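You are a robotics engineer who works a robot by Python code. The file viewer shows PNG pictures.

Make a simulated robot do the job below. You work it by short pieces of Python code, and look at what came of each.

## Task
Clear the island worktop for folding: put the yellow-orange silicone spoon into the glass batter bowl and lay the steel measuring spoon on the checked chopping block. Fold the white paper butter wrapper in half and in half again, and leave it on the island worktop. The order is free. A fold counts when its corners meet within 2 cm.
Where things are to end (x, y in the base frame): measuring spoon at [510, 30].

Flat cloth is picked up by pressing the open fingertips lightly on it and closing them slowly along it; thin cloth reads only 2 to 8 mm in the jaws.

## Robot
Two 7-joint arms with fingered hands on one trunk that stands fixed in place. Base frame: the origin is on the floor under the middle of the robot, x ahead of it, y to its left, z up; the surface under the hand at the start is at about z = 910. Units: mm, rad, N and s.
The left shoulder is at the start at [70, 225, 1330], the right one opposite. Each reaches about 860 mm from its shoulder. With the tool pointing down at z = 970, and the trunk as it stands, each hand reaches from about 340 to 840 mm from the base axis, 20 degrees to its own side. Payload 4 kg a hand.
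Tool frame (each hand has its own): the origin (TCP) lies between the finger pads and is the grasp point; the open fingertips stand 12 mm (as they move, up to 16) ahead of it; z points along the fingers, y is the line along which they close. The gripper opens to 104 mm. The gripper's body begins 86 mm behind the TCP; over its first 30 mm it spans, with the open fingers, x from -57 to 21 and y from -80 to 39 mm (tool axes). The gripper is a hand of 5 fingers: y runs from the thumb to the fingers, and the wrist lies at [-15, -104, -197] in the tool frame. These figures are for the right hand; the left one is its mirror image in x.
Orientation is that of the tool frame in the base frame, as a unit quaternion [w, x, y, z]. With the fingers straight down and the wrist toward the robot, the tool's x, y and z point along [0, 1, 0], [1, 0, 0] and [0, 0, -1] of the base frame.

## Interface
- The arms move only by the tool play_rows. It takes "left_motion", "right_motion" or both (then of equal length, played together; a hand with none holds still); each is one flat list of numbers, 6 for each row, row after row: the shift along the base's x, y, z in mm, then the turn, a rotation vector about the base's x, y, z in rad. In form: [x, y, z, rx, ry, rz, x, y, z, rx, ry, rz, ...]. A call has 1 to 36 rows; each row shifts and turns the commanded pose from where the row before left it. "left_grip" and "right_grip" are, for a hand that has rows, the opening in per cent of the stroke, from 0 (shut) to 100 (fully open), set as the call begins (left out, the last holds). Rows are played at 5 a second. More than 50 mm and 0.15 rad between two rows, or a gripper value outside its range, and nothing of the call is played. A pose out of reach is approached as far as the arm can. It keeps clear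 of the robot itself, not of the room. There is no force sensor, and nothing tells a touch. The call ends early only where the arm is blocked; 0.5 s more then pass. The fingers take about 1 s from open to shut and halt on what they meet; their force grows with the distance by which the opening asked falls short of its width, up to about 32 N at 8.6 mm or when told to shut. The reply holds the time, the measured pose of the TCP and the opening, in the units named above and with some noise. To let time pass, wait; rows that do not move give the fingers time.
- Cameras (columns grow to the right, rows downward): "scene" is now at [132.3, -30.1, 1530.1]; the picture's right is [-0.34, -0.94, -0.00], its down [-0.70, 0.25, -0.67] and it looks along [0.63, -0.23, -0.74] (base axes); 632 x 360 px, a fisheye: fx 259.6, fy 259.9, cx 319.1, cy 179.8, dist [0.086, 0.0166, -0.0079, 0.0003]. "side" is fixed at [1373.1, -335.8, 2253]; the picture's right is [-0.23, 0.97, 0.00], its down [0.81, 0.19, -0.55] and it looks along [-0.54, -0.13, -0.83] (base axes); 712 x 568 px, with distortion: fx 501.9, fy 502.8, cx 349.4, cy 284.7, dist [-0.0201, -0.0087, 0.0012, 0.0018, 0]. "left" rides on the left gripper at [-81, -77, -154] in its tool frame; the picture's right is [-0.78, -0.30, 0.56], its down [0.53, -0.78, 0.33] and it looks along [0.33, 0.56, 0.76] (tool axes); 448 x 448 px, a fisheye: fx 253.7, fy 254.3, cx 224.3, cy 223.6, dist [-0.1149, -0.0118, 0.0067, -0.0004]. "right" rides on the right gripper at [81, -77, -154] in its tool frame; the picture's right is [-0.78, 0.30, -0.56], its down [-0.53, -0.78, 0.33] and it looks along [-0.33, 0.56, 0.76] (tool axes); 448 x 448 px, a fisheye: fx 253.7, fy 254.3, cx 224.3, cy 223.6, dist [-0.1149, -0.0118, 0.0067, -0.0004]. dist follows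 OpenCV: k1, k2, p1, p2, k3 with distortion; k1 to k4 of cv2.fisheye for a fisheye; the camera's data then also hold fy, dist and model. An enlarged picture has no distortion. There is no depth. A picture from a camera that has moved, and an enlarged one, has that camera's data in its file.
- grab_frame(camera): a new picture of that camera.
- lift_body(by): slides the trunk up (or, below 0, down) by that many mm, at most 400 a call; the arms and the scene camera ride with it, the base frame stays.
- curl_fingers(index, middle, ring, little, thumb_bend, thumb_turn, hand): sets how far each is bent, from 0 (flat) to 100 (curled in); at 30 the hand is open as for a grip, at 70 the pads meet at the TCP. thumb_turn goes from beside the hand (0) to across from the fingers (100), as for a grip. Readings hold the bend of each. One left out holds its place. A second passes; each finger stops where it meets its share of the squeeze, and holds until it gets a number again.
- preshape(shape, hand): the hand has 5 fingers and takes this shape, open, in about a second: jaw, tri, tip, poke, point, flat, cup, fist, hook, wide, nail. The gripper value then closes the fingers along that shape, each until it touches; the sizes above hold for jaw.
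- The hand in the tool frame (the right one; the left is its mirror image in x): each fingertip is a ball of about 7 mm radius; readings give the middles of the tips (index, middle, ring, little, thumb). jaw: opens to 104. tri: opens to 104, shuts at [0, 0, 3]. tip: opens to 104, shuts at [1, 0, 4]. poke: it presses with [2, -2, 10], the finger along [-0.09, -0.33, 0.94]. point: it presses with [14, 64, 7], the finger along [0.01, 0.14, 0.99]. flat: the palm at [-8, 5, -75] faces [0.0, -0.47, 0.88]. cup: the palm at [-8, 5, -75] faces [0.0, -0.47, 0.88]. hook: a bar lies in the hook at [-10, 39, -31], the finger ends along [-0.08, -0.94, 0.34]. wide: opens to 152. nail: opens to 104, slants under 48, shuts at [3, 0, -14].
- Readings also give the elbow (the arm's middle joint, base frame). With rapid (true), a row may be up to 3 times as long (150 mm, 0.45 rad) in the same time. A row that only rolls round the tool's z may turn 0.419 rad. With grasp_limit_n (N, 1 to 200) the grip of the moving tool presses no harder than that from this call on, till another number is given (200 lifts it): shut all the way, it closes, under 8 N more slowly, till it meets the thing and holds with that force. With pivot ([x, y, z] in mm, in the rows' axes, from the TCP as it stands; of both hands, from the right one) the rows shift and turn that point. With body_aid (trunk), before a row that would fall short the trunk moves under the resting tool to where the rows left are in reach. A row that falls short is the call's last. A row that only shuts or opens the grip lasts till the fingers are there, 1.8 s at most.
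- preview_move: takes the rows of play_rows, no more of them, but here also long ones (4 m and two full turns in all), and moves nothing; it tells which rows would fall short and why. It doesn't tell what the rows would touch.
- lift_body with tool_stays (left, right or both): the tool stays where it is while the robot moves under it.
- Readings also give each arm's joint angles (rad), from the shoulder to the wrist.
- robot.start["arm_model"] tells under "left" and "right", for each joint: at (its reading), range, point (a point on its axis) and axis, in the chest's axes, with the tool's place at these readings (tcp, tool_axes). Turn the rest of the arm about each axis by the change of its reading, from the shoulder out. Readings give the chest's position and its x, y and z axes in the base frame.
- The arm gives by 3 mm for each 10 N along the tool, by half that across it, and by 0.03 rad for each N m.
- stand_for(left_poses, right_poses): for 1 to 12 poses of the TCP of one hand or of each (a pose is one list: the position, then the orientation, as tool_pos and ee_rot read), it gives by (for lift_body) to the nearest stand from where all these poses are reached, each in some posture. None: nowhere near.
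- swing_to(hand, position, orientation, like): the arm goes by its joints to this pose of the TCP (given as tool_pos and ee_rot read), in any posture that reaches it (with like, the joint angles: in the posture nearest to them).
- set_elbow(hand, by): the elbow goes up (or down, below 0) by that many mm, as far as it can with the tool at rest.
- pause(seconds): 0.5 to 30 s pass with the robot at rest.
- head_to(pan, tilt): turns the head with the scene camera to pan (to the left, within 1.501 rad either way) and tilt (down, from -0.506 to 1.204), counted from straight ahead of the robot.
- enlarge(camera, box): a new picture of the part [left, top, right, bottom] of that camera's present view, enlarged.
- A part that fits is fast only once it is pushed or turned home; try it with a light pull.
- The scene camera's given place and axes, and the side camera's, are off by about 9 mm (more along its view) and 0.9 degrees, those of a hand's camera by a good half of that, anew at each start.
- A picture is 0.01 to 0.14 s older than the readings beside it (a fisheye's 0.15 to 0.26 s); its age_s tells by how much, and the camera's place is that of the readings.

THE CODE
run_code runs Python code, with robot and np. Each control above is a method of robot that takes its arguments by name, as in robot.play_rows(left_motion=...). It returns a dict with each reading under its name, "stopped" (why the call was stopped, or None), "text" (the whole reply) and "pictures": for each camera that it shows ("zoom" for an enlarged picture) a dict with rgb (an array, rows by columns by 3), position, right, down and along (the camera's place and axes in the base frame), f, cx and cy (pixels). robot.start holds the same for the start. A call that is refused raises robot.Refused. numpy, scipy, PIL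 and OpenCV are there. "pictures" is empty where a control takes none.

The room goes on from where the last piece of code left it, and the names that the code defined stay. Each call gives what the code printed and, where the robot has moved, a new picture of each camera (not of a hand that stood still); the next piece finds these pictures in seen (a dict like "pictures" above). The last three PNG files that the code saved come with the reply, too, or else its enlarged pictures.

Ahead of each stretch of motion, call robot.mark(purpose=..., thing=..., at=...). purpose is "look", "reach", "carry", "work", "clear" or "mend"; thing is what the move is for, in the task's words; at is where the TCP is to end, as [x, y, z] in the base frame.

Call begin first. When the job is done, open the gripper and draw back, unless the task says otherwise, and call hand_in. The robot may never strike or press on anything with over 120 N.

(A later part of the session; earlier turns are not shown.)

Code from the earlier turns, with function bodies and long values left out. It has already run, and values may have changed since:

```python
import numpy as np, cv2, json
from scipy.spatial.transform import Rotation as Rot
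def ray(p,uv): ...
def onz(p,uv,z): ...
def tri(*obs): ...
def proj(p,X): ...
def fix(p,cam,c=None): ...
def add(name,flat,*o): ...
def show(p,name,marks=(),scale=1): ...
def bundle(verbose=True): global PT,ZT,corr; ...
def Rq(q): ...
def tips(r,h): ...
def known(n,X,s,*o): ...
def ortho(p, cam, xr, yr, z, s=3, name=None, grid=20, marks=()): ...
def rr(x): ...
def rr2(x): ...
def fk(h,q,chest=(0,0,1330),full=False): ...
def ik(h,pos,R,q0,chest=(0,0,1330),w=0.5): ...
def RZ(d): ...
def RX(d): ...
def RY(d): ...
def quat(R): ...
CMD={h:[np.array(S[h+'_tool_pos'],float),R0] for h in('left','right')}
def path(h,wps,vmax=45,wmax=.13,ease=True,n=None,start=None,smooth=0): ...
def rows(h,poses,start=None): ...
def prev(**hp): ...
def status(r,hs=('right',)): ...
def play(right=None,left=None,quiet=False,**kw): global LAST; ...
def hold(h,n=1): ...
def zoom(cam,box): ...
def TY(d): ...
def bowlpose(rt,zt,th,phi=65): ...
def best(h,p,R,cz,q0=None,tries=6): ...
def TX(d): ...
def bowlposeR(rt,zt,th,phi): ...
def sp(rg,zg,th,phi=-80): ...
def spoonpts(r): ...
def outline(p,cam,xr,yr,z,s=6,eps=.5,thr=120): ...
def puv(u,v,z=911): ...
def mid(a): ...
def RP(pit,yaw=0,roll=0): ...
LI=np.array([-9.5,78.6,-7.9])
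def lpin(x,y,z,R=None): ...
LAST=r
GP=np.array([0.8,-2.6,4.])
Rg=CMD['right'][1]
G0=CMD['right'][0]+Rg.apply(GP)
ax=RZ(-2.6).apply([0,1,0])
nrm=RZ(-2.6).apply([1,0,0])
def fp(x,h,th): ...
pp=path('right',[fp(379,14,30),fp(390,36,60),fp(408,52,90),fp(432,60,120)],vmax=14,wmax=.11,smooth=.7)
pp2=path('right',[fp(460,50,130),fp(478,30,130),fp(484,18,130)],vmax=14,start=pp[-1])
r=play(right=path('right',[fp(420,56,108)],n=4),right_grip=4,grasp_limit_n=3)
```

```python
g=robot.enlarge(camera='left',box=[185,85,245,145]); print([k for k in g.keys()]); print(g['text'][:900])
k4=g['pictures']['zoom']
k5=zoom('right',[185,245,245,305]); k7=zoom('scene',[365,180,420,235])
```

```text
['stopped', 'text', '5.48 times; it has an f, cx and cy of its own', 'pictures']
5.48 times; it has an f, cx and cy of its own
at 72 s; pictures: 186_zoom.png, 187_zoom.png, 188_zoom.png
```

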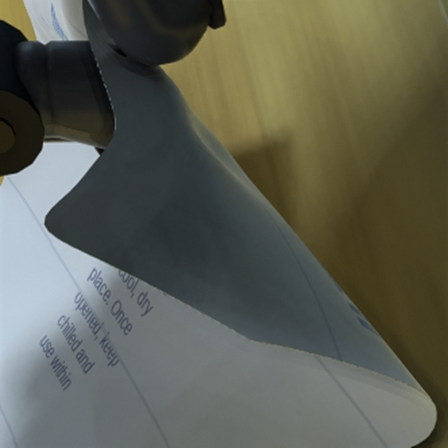

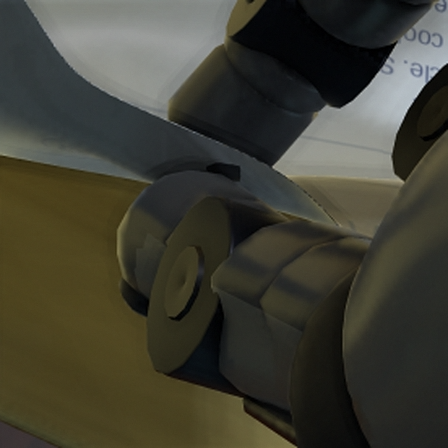

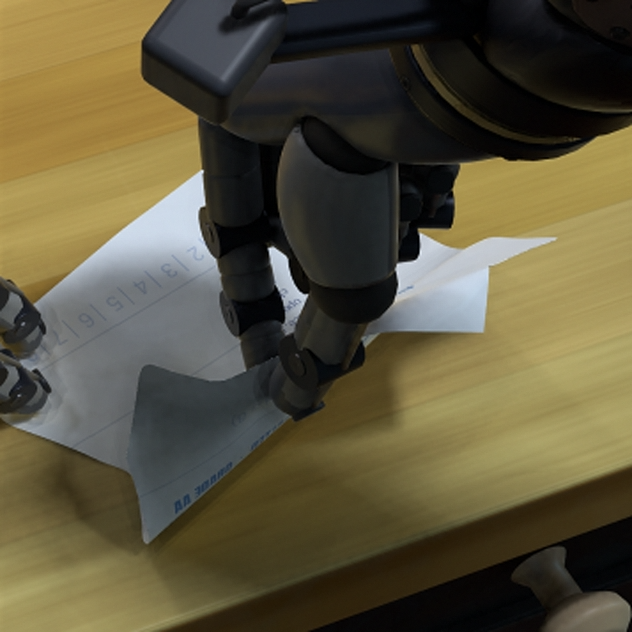

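```python
r=play(right=hold('right',4),right_grip=0.6,grasp_limit_n=3)
k6=zoom('side',[380,255,445,320]); k4=zoom('left',[150,60,300,210]); k5=zoom('right',[185,245,245,305])
```

```text
t 72.9 stopped None chest [-0.1, 0.6, 1329.3]
right [425.5, -335.3, 969.7] err [1.3 0.5 0.4] rot [0.3 0.2 0. ] w 5.9 bend [69.0, 97.0, 98.0, 99.0, 68.0, 100.0]
   q [0.948, 1.333, -1.335, 2.03, 1.054, -1.042, 0.852] elbow [151.9, -542.9, 1276.3]
   tips [[0.9, 9.0, 3.6], [-8.8, -3.8, -53.2], [-25.4, -5.5, -59.9], [-35.4, -8.2, -66.1], [0.9, -6.6, 1.3]]
at 73 s; pictures: scene, side, 190_zoom.png, 191_zoom.png, 192_zoom.png
```

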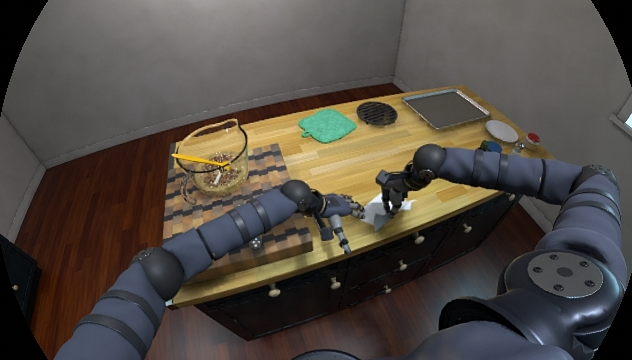

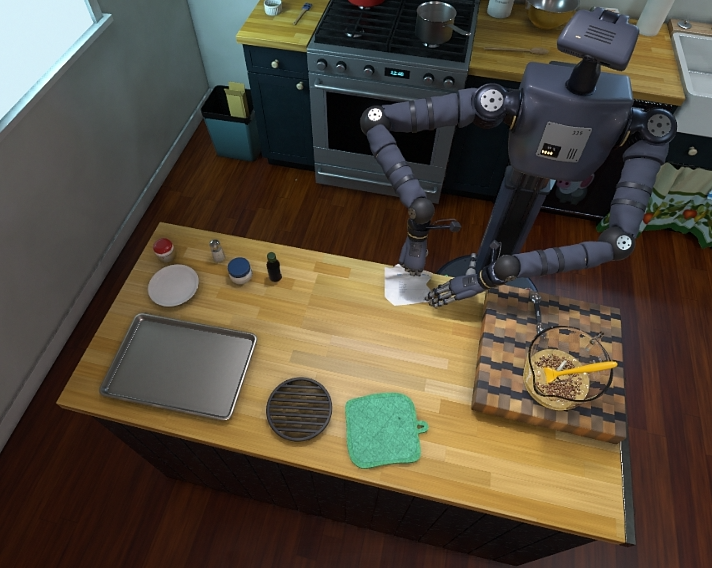

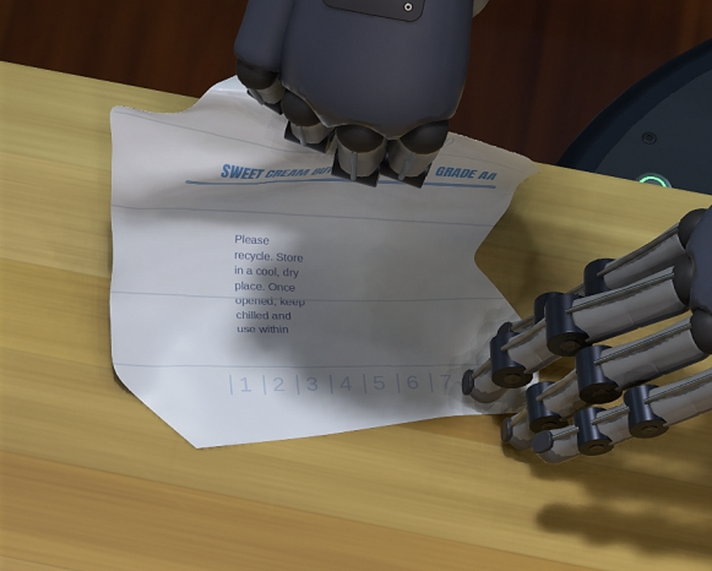

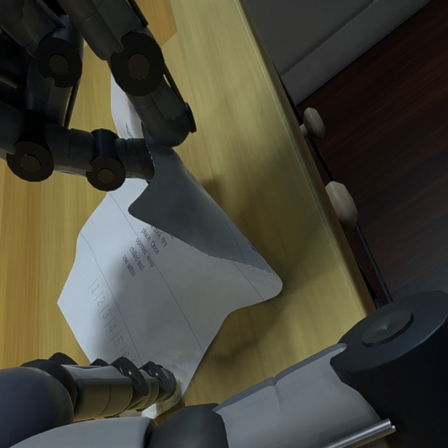

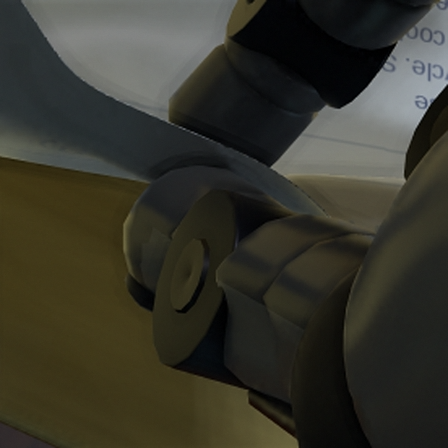

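```python
robot.mark(purpose='work',thing='white paper butter wrapper',at=[float(v) for v in fp(484,18,130)[0]])
r=play(right=path('right',[fp(436,59,122),fp(458,48,130),fp(472,34,130)],vmax=12,wmax=.1,smooth=.7),right_grip=3.7)
k6=zoom('side',[380,255,445,320]); k4=zoom('left',[130,90,290,230]); k5=zoom('right',[130,190,290,350]); k7=zoom('scene',[345,175,425,245])
```

```text
t 75.4 stopped None chest [0.0, 0.6, 1329.3]
right [477.4, -339.8, 945.1] err [ 0.4 -1.6 -0.6] rot [ 0.2 -0.1  0.2] w 5.9 bend [69.0, 97.0, 98.0, 99.0, 68.0, 100.0]
   q [1.054, 0.979, -1.323, 1.463, 1.375, -1.379, 0.515] elbow [245.6, -487.8, 1233.1]
   tips [[1.0, 8.9, 3.8], [-8.8, -3.8, -53.2], [-25.4, -5.5, -59.9], [-35.4, -8.2, -66.1], [0.9, -6.6, 1.3]]
at 76 s; pictures: scene, right, side, 196_zoom.png, 197_zoom.png, 198_zoom.png
```

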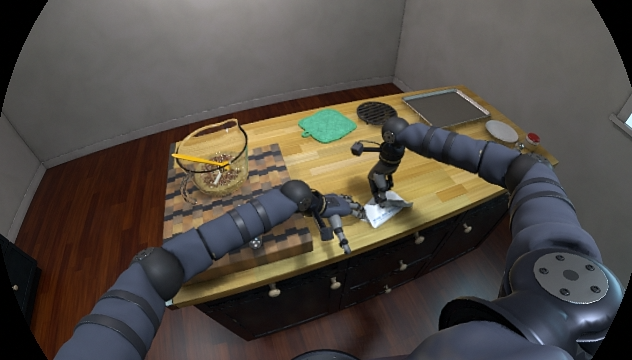

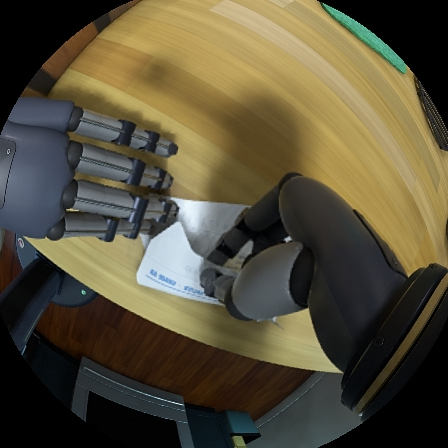

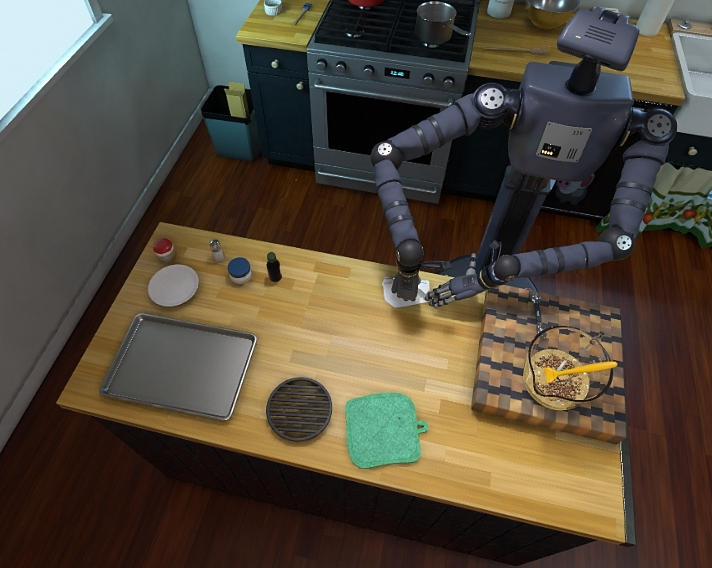

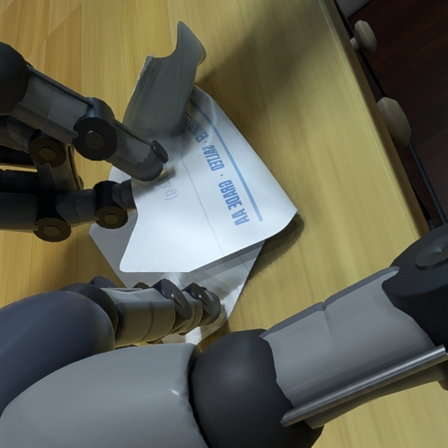

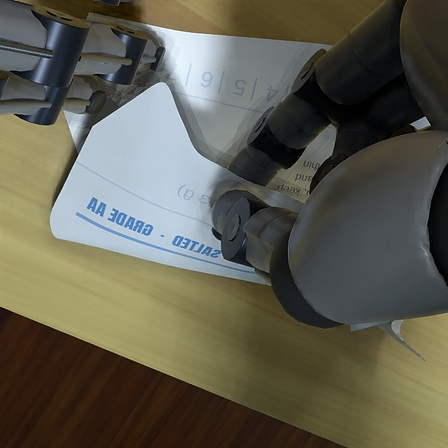

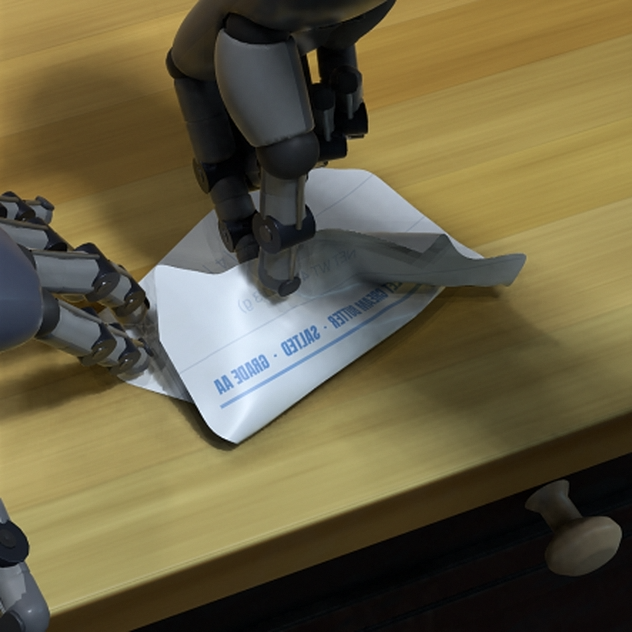

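```python
show(k6,'o1.png'); k8=zoom('right',[215,270,315,350]); show(k8,'o2.png')
ortho(k7,'scene',(380,560),(-470,-240),911,3,'o3.png')
F=lambda p,c:fix(p,c)
print('prot',tri((F(k7,'scene'),(158,266)),(F(k4,'left'),(121,271)),(F(k5,'right'),(163,82))))
print('D',tri((F(k7,'scene'),(159,332)),(F(k4,'left'),(196,271)),(F(k5,'right'),(92,127))))
print('loopL',tri((F(k7,'scene'),(236,442)),(F(k4,'left'),(297,211)),(F(k5,'right'),(53,236))))
print('C?',tri((F(k7,'scene'),(444,235)),(F(k4,'left'),(150,56))))
print('tipR',tri((F(k7,'scene'),(524,255)),(F(k4,'left'),(181,21)),(F(k5,'right'),(424,358))))
```

```text
prot (array([ 494.4, -300.1,  941.2]), [0.6, 0.9, 0.3])
D (array([ 469.5, -290.6,  930.4]), [2.3, 2.0, 0.5])
loopL (array([ 425.4, -300.5,  918.2]), [1.2, 0.9, 0.8])
C? (array([ 465.5, -409.2,  947.2]), [0.2, 0.2])
tipR (array([ 452.2, -439.2,  937. ]), [0.6, 0.5, 0.6])
at 76 s; pictures: o1.png, o2.png, o3.png
```

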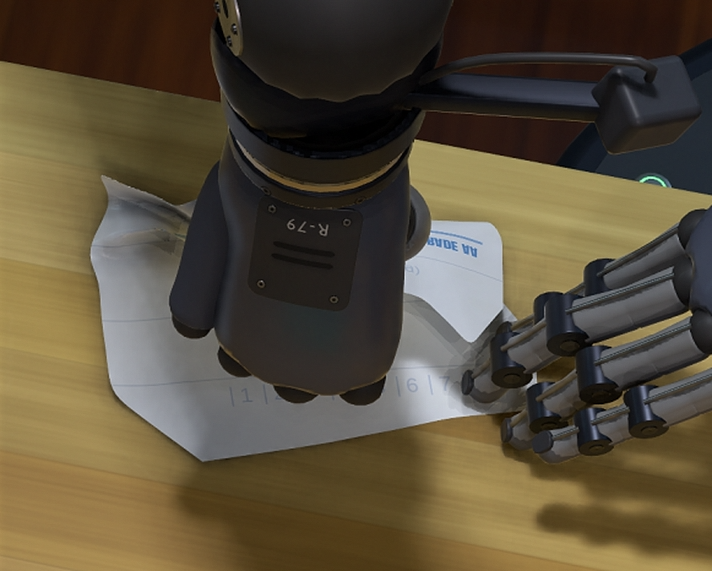

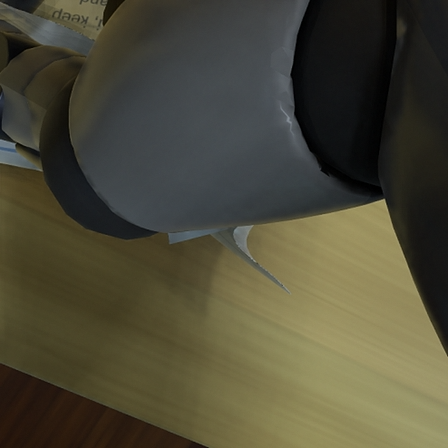

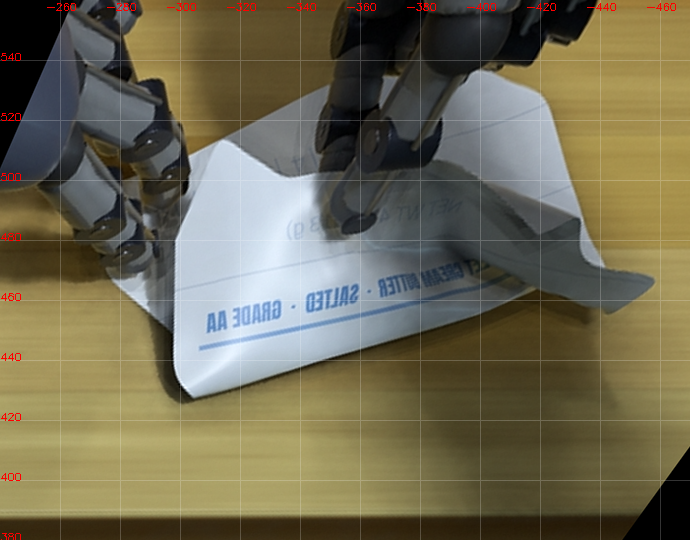

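```python
k9=zoom('scene',[350,180,420,235]); k10=zoom('left',[135,130,225,215])
print('B',tri((F(k6,'side'),(203,461)),(F(k4,'left'),(89,233))), onz(F(k6,'side'),(203,461),911))
print('(72,54)',tri((F(k6,'side'),(111,391)),(F(k7,'scene'),(368,171))), onz(F(k6,'side'),(111,391),911))
print('(72,1)',onz(F(k6,'side'),(91,255),911))
ortho(k6,'side',(380,560),(-470,-240),911,4,'o1.png'); ortho(k5,'right',(400,560),(-400,-240),911,4,'o2.png'); show(k10,'o3.png',scale=2)
```

```text
B (array([ 547.4, -383.3,  911.7]), [0.4, 0.4]) [ 546.6 -383.6  911. ]
(72,54) (array([ 526.5, -420.4,  912.6]), [0.3, 0.3]) [ 525.3 -420.8  911. ]
(72,1) [ 469.4 -438.9  911. ]
at 76 s; pictures: o1.png, o2.png, o3.png
```

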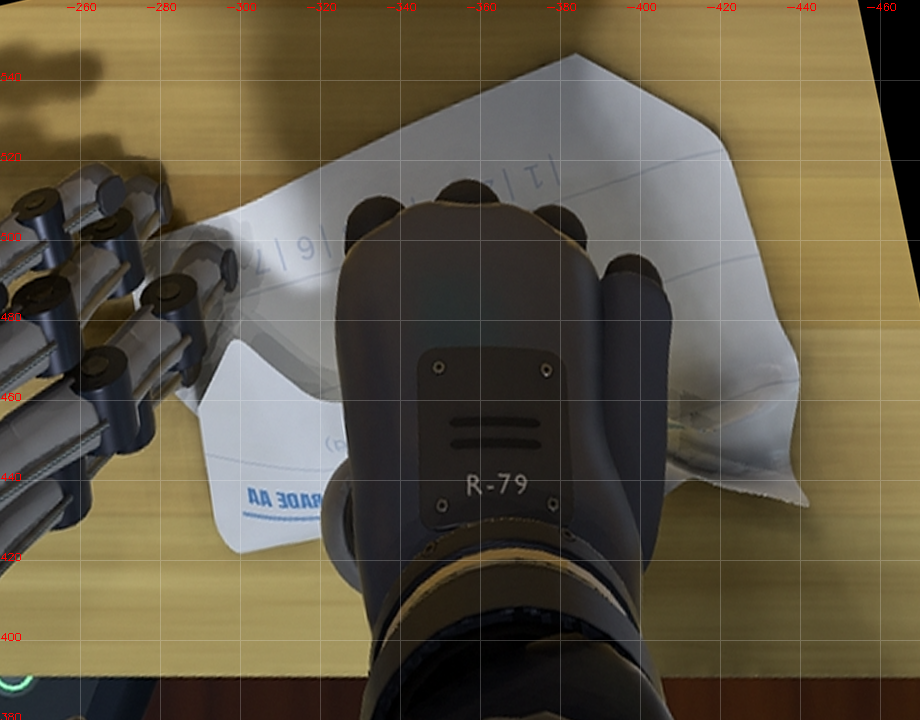

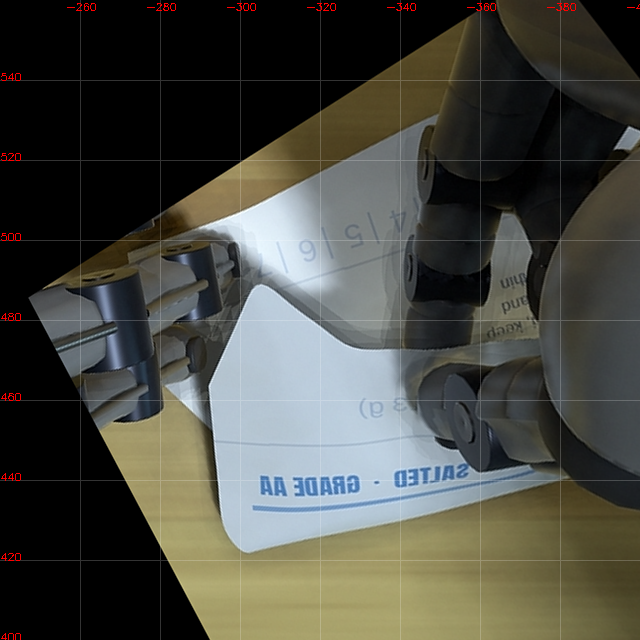

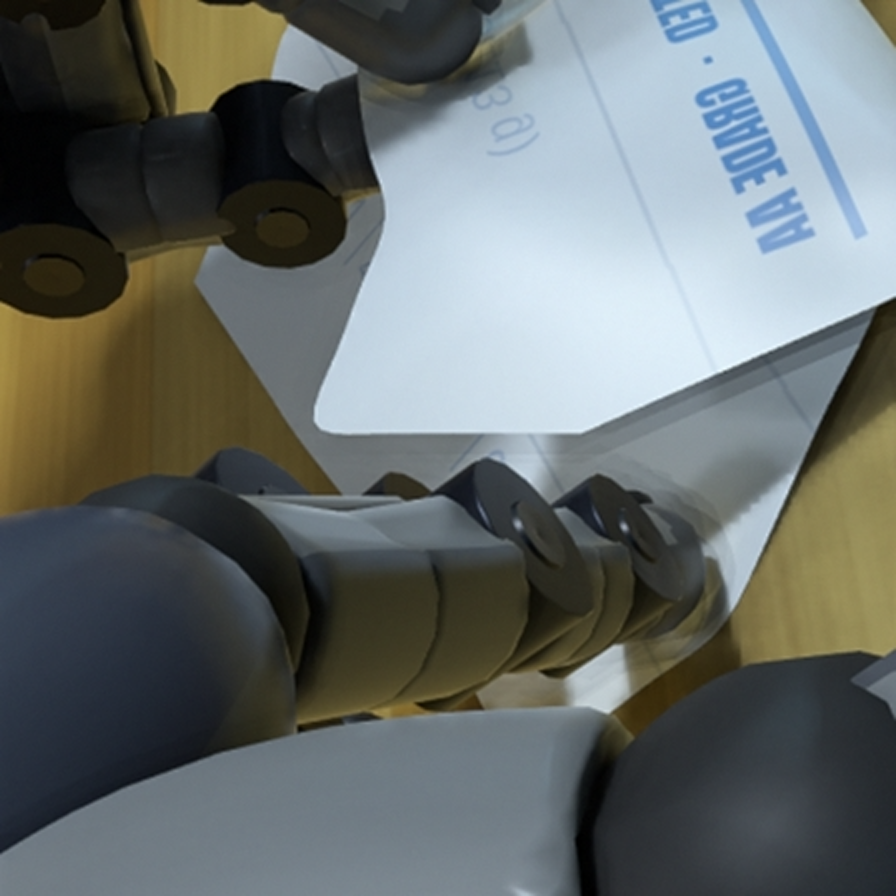

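```python
pl0,Rl0=CMD['left']; LM=np.array([11.1,93,-8.6]); m0=pl0+Rl0.apply(LM)
Rl1=Rl0*TY(3.5)
print('index dz',(Rl1.apply(LI-LM)-Rl0.apply(LI-LM)))
pl1=m0+[0,0,-1.8]-Rl1.apply(LM)
r=play(left=path('left',[(pl1,Rl1)],n=2))
print(tips(r,'left')[:3])
k10=zoom('left',[135,130,225,215]); k5=zoom('right',[110,170,230,290])
```

```text
index dz [ 0.1  0.  -1.3]
t 76.5 stopped None chest [-0.1, 0.7, 1329.6]
left [468.1, -199.6, 906.7] err [-0.1  0.2  2.4] rot [-0.7 -0.2  0.1] w 162.6 bend [12.0, 9.0, 14.0, 0.0, 5.0, 3.0]
   q [0.991, -0.033, -1.506, 1.223, 1.035, -0.791, -0.162] elbow [344.4, 195.0, 1146.0]
   tips [[-9.2, 81.4, -9.6], [11.2, 94.3, -8.2], [30.8, 80.7, -10.1], [51.8, 75.8, -36.2], [-107.8, -43.0, -87.8]]
[[ 472.7 -281.3  916.8]
 [ 495.1 -290.5  916.9]
 [ 511.8 -273.6  919.8]]
at 77 s; pictures: scene, left, side, 204_zoom.png, 205_zoom.png
```

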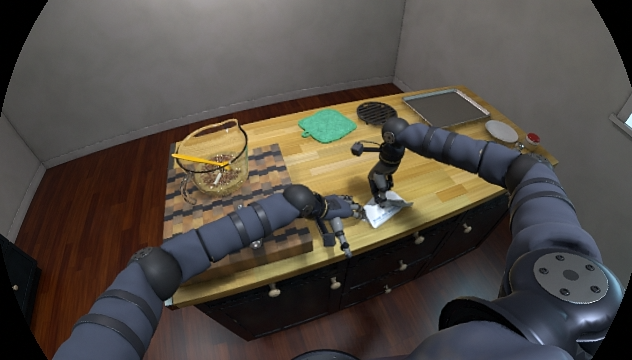

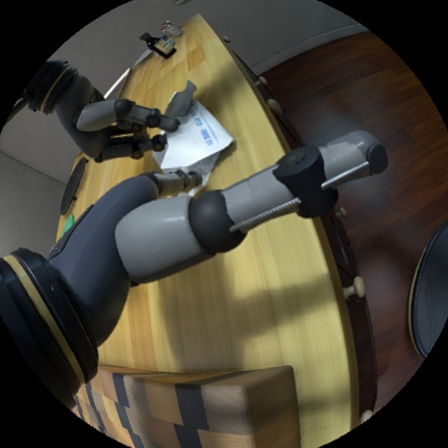

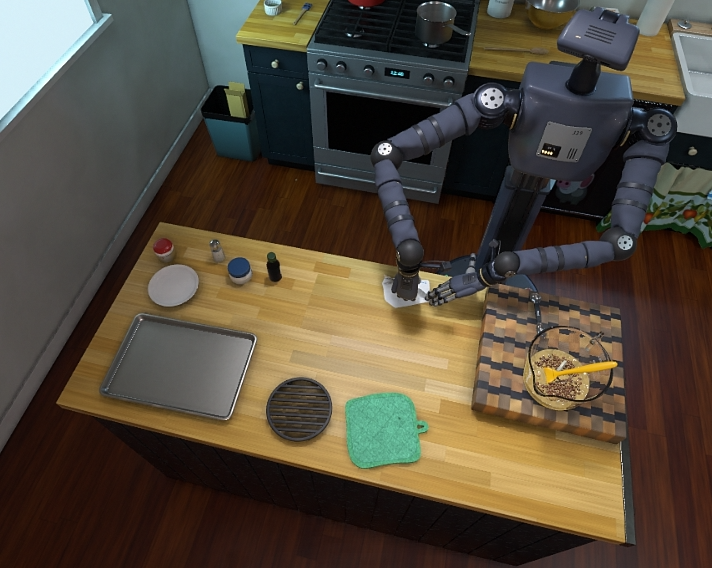

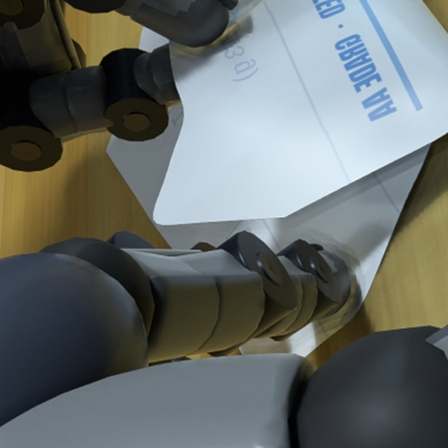

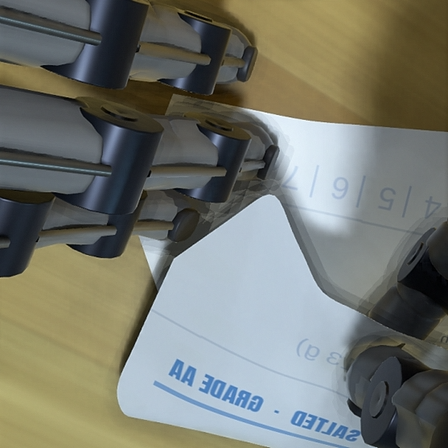

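```python
GP=np.array([1,1.2,2.5])
def gp(x,y,h,th,yaw,roll=0):
    R=RP(90-th,yaw,roll); return np.array([x,y,910.3+h])-R.apply(GP),R
print(CMD['right'][0]+CMD['right'][1].apply(GP))
r=play(right=path('right',[gp(484,-336,35,130,5),gp(497,-333,31,130,12)],vmax=7,wmax=.06,smooth=1))
k6=zoom('side',[380,255,445,320]); k4=zoom('left',[120,70,260,220]); k5=zoom('right',[110,170,290,350]); k7=zoom('scene',[345,170,425,240])
ortho(k6,'side',(400,580),(-470,-240),911,4,'o1.png'); show(k4,'o2.png',scale=2); show(k7,'o3.png')
```

```text
[ 476.4 -337.   943. ]
t 78.3 stopped None chest [-0.9, -0.3, 1332.1]
right [497.7, -334.4, 944.8] err [-0.2 -0.6  0.8] rot [ 0.1  0.2 -0. ] w 5.9 bend [69.0, 97.0, 98.0, 99.0, 68.0, 100.0]
   q [1.11, 0.881, -1.377, 1.379, 1.333, -1.405, 0.286] elbow [271.4, -465.7, 1237.1]
   tips [[1.0, 8.9, 3.8], [-8.8, -3.8, -53.2], [-25.4, -5.5, -59.9], [-35.4, -8.2, -66.1], [0.9, -6.6, 1.3]]
at 78 s; pictures: scene, right, side, o1.png, o2.png, o3.png
```

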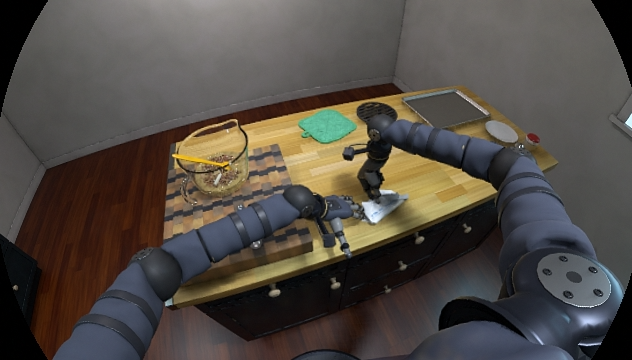

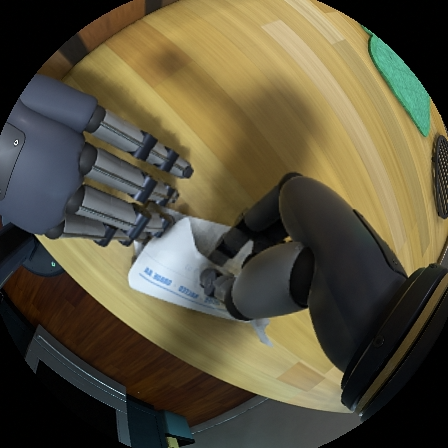

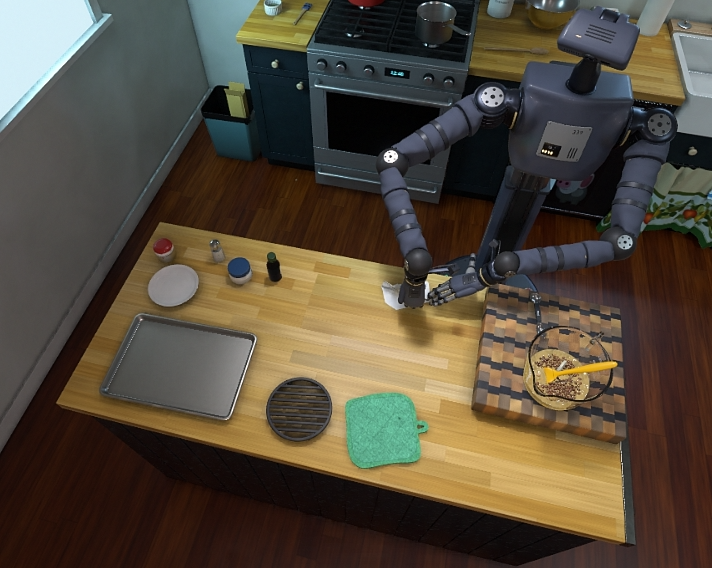

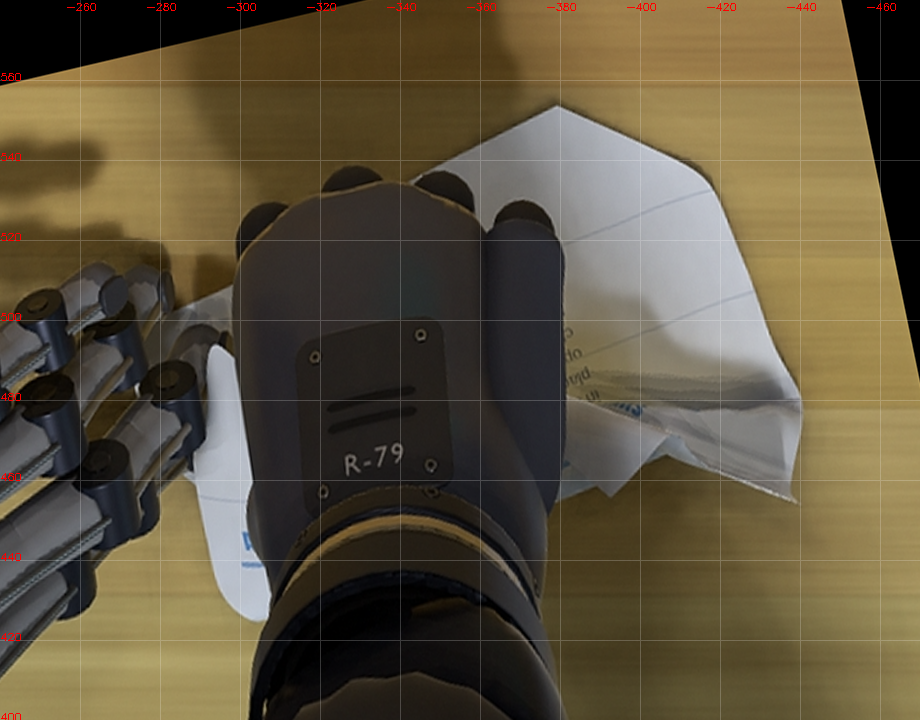

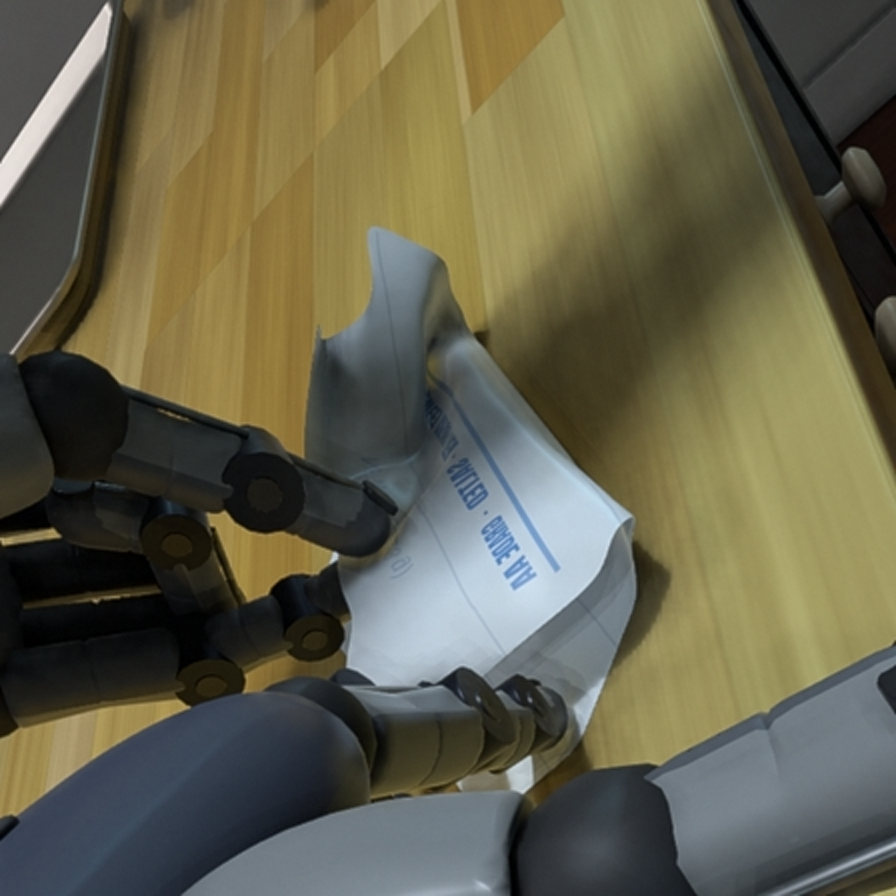

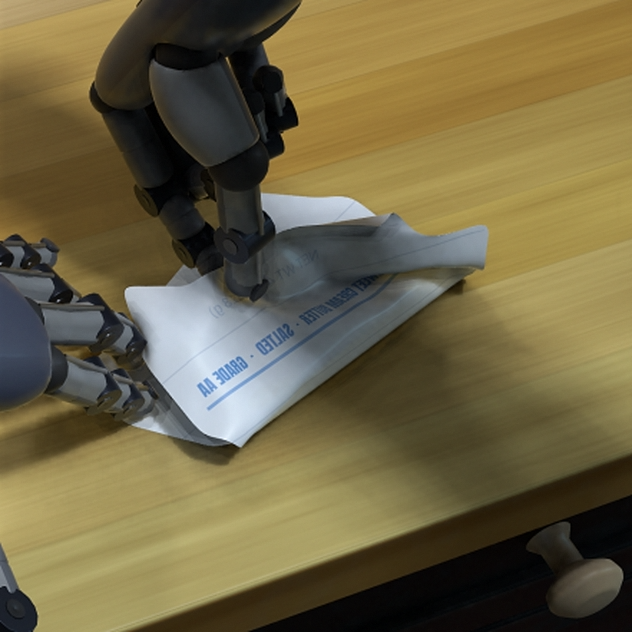

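```python
h=lambda a:(a[0]/2,a[1]/2)
show(k5,'o1.png',scale=2)
print('C',tri((F(k7,'scene'),(396,214)),(F(k4,'left'),h((319,326)))))
print('tipR',tri((F(k7,'scene'),(485,227)),(F(k4,'left'),h((374,228)))))
print('foldL',tri((F(k7,'scene'),(241,448)),(F(k4,'left'),h((633,517)))))
print('foldR',tri((F(k7,'scene'),(463,279)),(F(k4,'left'),h((474,337)))))
print('stripeL',tri((F(k7,'scene'),(208,409)),(F(k4,'left'),h((557,571)))))
print('B',onz(F(k6,'side'),proj(F(k6,'side'),[553.5,-379,911])[0],911))
show(k6,'o2.png')
```

```text
C (array([ 496.2, -404.9,  952.7]), [0.4, 0.4])
tipR (array([ 481.7, -438.3,  946.8]), [0.1, 0.1])
foldL (array([ 435.9, -308.3,  923.8]), [0.9, 0.9])
foldR (array([ 485.7, -441.9,  906.8]), [0.3, 0.3])
stripeL (array([ 452.6, -302.3,  929.1]), [0.7, 0.7])
B [ 553.5 -379.   911. ]
at 78 s; pictures: o1.png, o2.png
```

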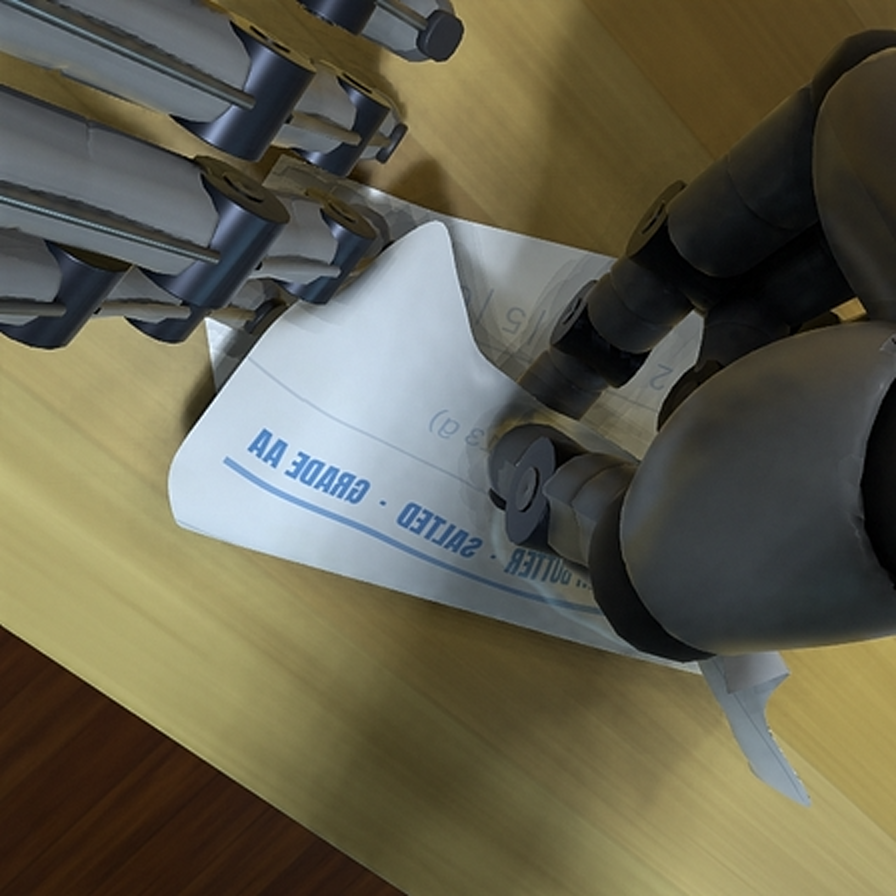

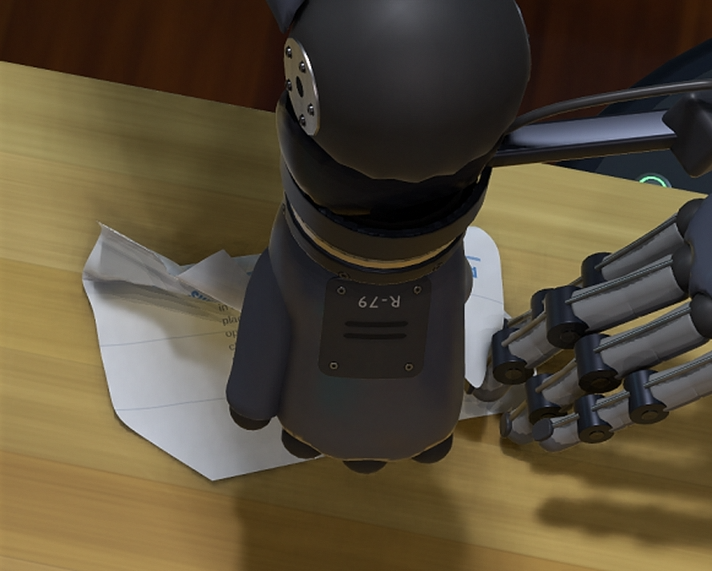

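```python
r=LAST; pT=np.array(r['right_tool_pos']); RT=Rq(r['right_ee_rot'])
for nm,a,b,c in [('DIP',(314,637),(570,317),(182,252)),('PIP',(209,685),(655,218),(146,202)),('thIP',(264,491),(526,488),(231,248))]:
    X,e=tri((F(k4,'left'),h(a)),(F(k5,'right'),h(b)),(F(k7,'scene'),c)); print(nm,X,e,'tool',RT.inv().apply(X-pT))
print(tips(r,'right'))
print('midDIP',RT.inv().apply(tri((F(k4,'left'),h((175,542))),(F(k7,'scene'),(255,130)))[0]-pT))
```

```text
DIP [ 514.6 -321.6  941.2] [0.7, 0.6, 0.7] tool [ 9.  17.  -9.6]
PIP [ 536.2 -314.7  952.3] [0.5, 0.0, 0.5] tool [ 11.3  27.1 -32.6]
thIP [ 492.6 -326.4  968.9] [0.5, 0.2, 0.6] tool [  8.9 -18.1 -16.2]
[[ 501.7 -332.5  936.2]
 [ 530.3 -336.6  987.9]
 [ 536.7 -352.2  994.1]
 [ 540.6 -361.6 1000.5]
 [ 491.8 -334.7  948.1]]
midDIP [-49.9  29.6 -37.3]
at 78 s; pictures: none, as the robot has not moved
```

```python
pp=path('right',[gp(503,-331,25,137,15),gp(508.5,-329,18,143,17)],vmax=6,wmax=.06,smooth=1)
r=play(right=pp)
def look(pre=''):
    global k4,k5,k6,k7
    k6=zoom('side',[380,255,445,320]); k4=zoom('left',[120,70,260,220]); k5=zoom('right',[110,170,290,350]); k7=zoom('scene',[345,170,425,240])
look()
ortho(k6,'side',(400,580),(-470,-240),911,4,'o1.png'); show(k4,'o2.png',scale=2); show(k7,'o3.png')
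```

```text
t 79.8 stopped None chest [0.6, -0.1, 1330.2]
right [510.2, -328.8, 931.1] err [0.2 0.8 0.3] rot [ 0.1  0.1 -0.2] w 5.9 bend [69.0, 97.0, 98.0, 99.0, 68.0, 100.0]
   q [1.15, 0.648, -1.428, 1.016, 1.368, -1.578, 0.077] elbow [322.9, -407.8, 1222.4]
   tips [[1.0, 8.9, 3.8], [-8.8, -3.8, -53.2], [-25.4, -5.5, -59.9], [-35.4, -8.2, -66.1], [0.9, -6.6, 1.3]]
at 80 s; pictures: scene, right, side, o1.png, o2.png, o3.png
```

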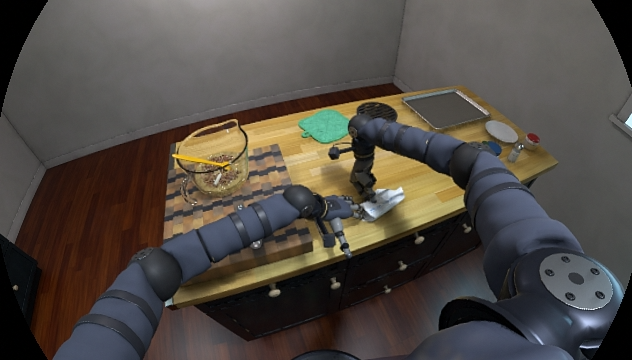

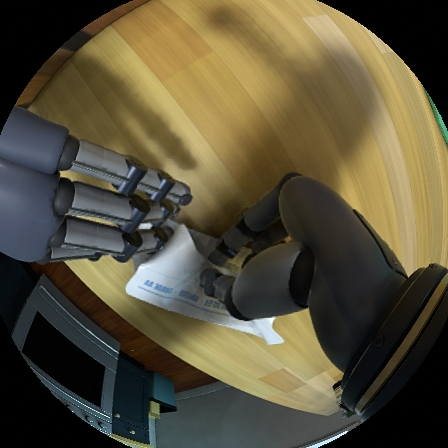

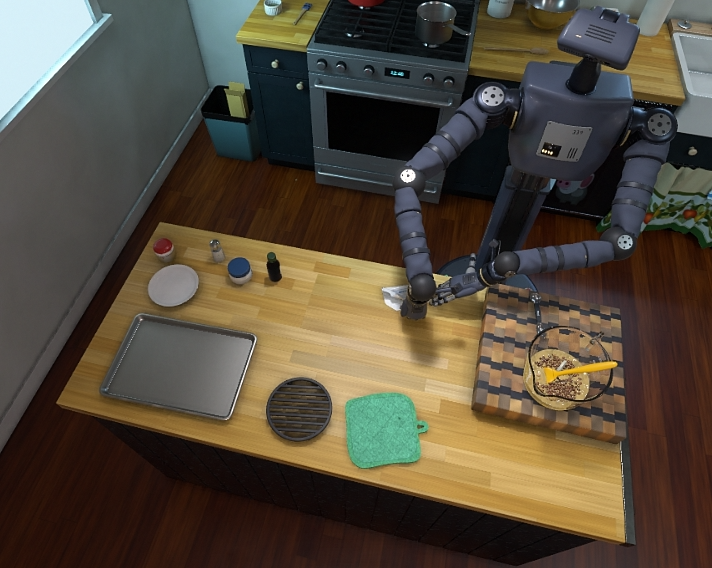

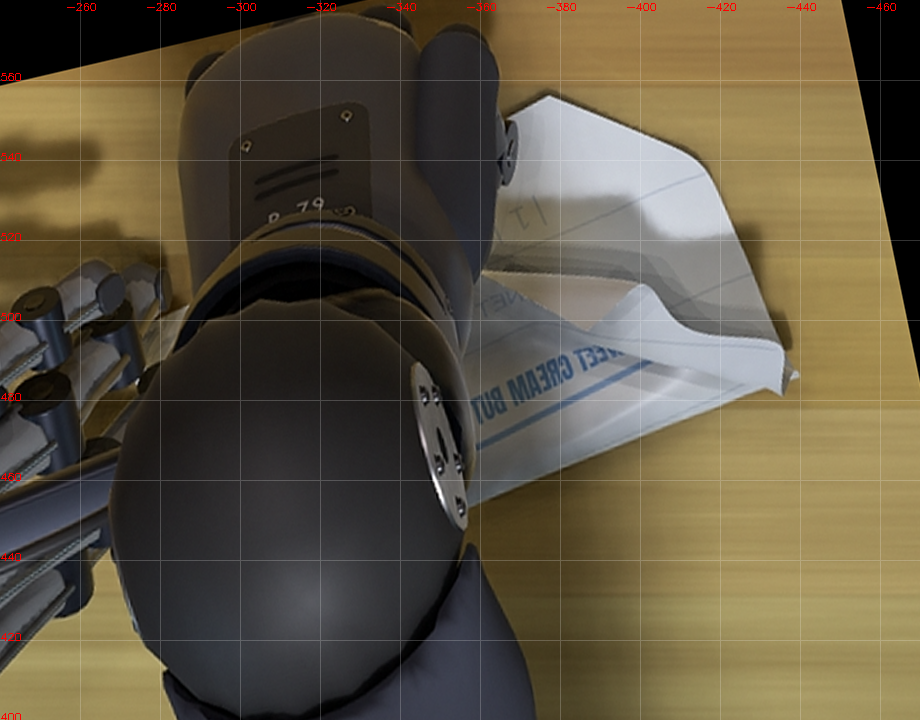

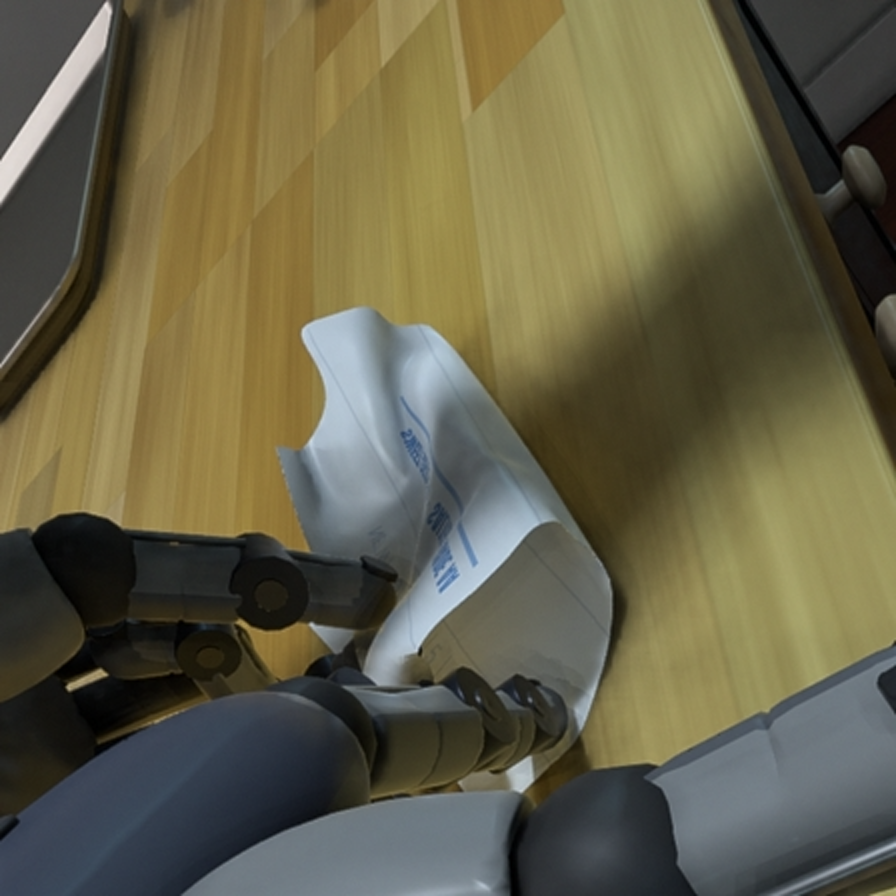

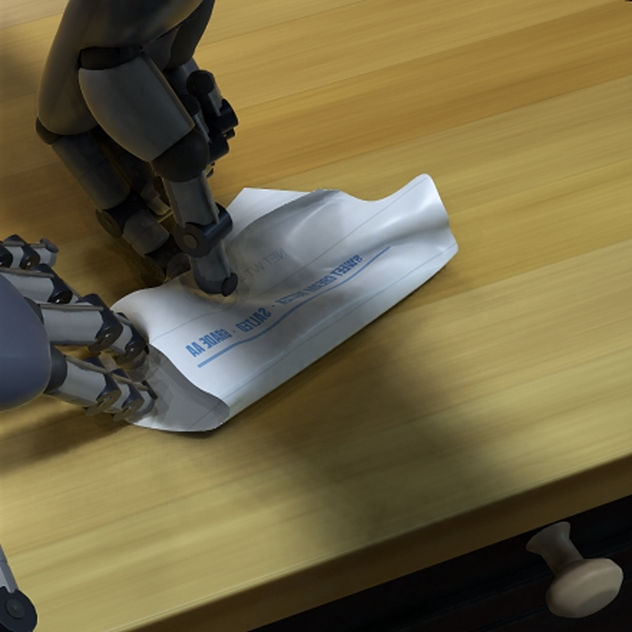

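```python
r=play(right=path('right',[gp(510,-328.5,14.6,143,17)],n=2))
print(tips(r,'right')[[0,4]])
k4=zoom('left',[150,130,210,190]); k5=zoom('right',[140,190,260,310])
```

```text
t 81.0 stopped None chest [0.3, -0.6, 1330.2]
right [512.9, -327.8, 926.7] err [ 1.4  1.3 -0.7] rot [ 0.1 -0.  -0.1] w 5.9 bend [69.0, 97.0, 98.0, 99.0, 68.0, 100.0]
   q [1.147, 0.635, -1.429, 0.997, 1.365, -1.571, 0.072] elbow [321.4, -405.9, 1223.0]
   tips [[1.0, 8.9, 3.8], [-8.8, -3.8, -53.2], [-25.4, -5.5, -59.9], [-35.4, -8.2, -66.1], [0.9, -6.6, 1.3]]
[[ 514.8 -326.2  917.3]
 [ 507.8 -328.4  931.2]]
at 81 s; pictures: scene, right, side, 220_zoom.png, 221_zoom.png
```

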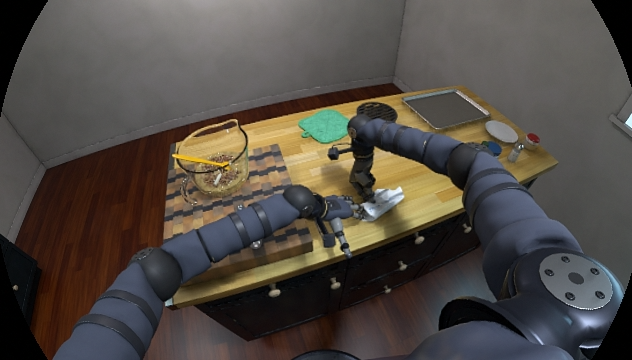

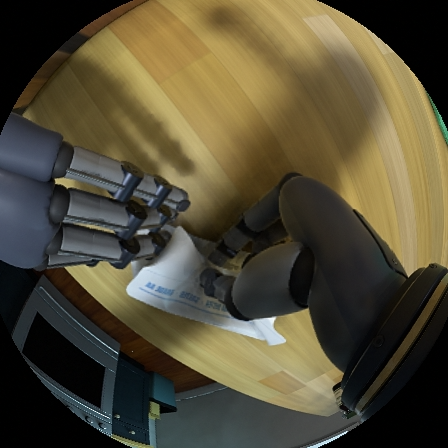

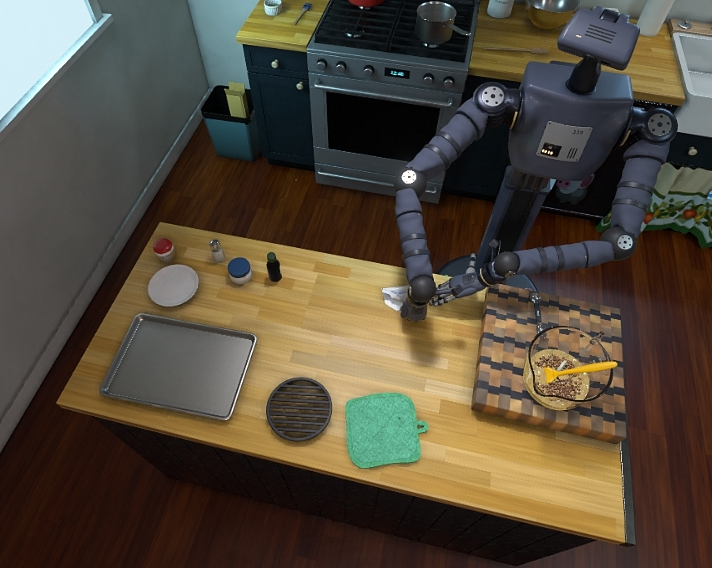

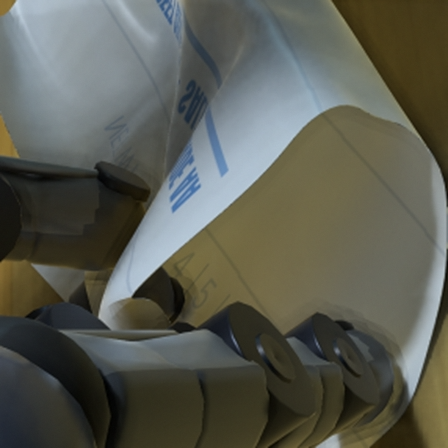

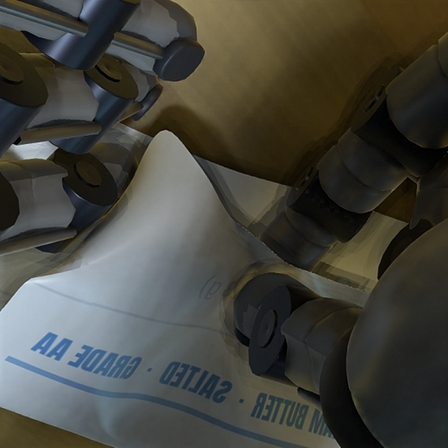

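```python
r=play(right=path('right',[gp(510,-328.5,12.6,143,17)],n=2))
print(tips(r,'right')[[0,4]])
k4=zoom('left',[150,130,210,190])
```

```text
t 82.0 stopped None chest [0.1, -0.5, 1330.2]
right [512.5, -329.7, 926.1] err [ 1.  -0.6  0.7] rot [ 0.1 -0.  -0.1] w 5.9 bend [69.0, 97.0, 98.0, 99.0, 68.0, 100.0]
   q [1.143, 0.635, -1.428, 0.993, 1.363, -1.567, 0.068] elbow [321.4, -405.9, 1223.0]
   tips [[1.7, 8.3, 3.5], [-8.8, -3.8, -53.2], [-25.4, -5.5, -59.9], [-35.4, -8.2, -66.1], [0.9, -6.6, 1.3]]
[[ 514.1 -327.4  917.4]
 [ 507.4 -330.3  930.6]]
at 82 s; pictures: scene, side, 224_zoom.png
```

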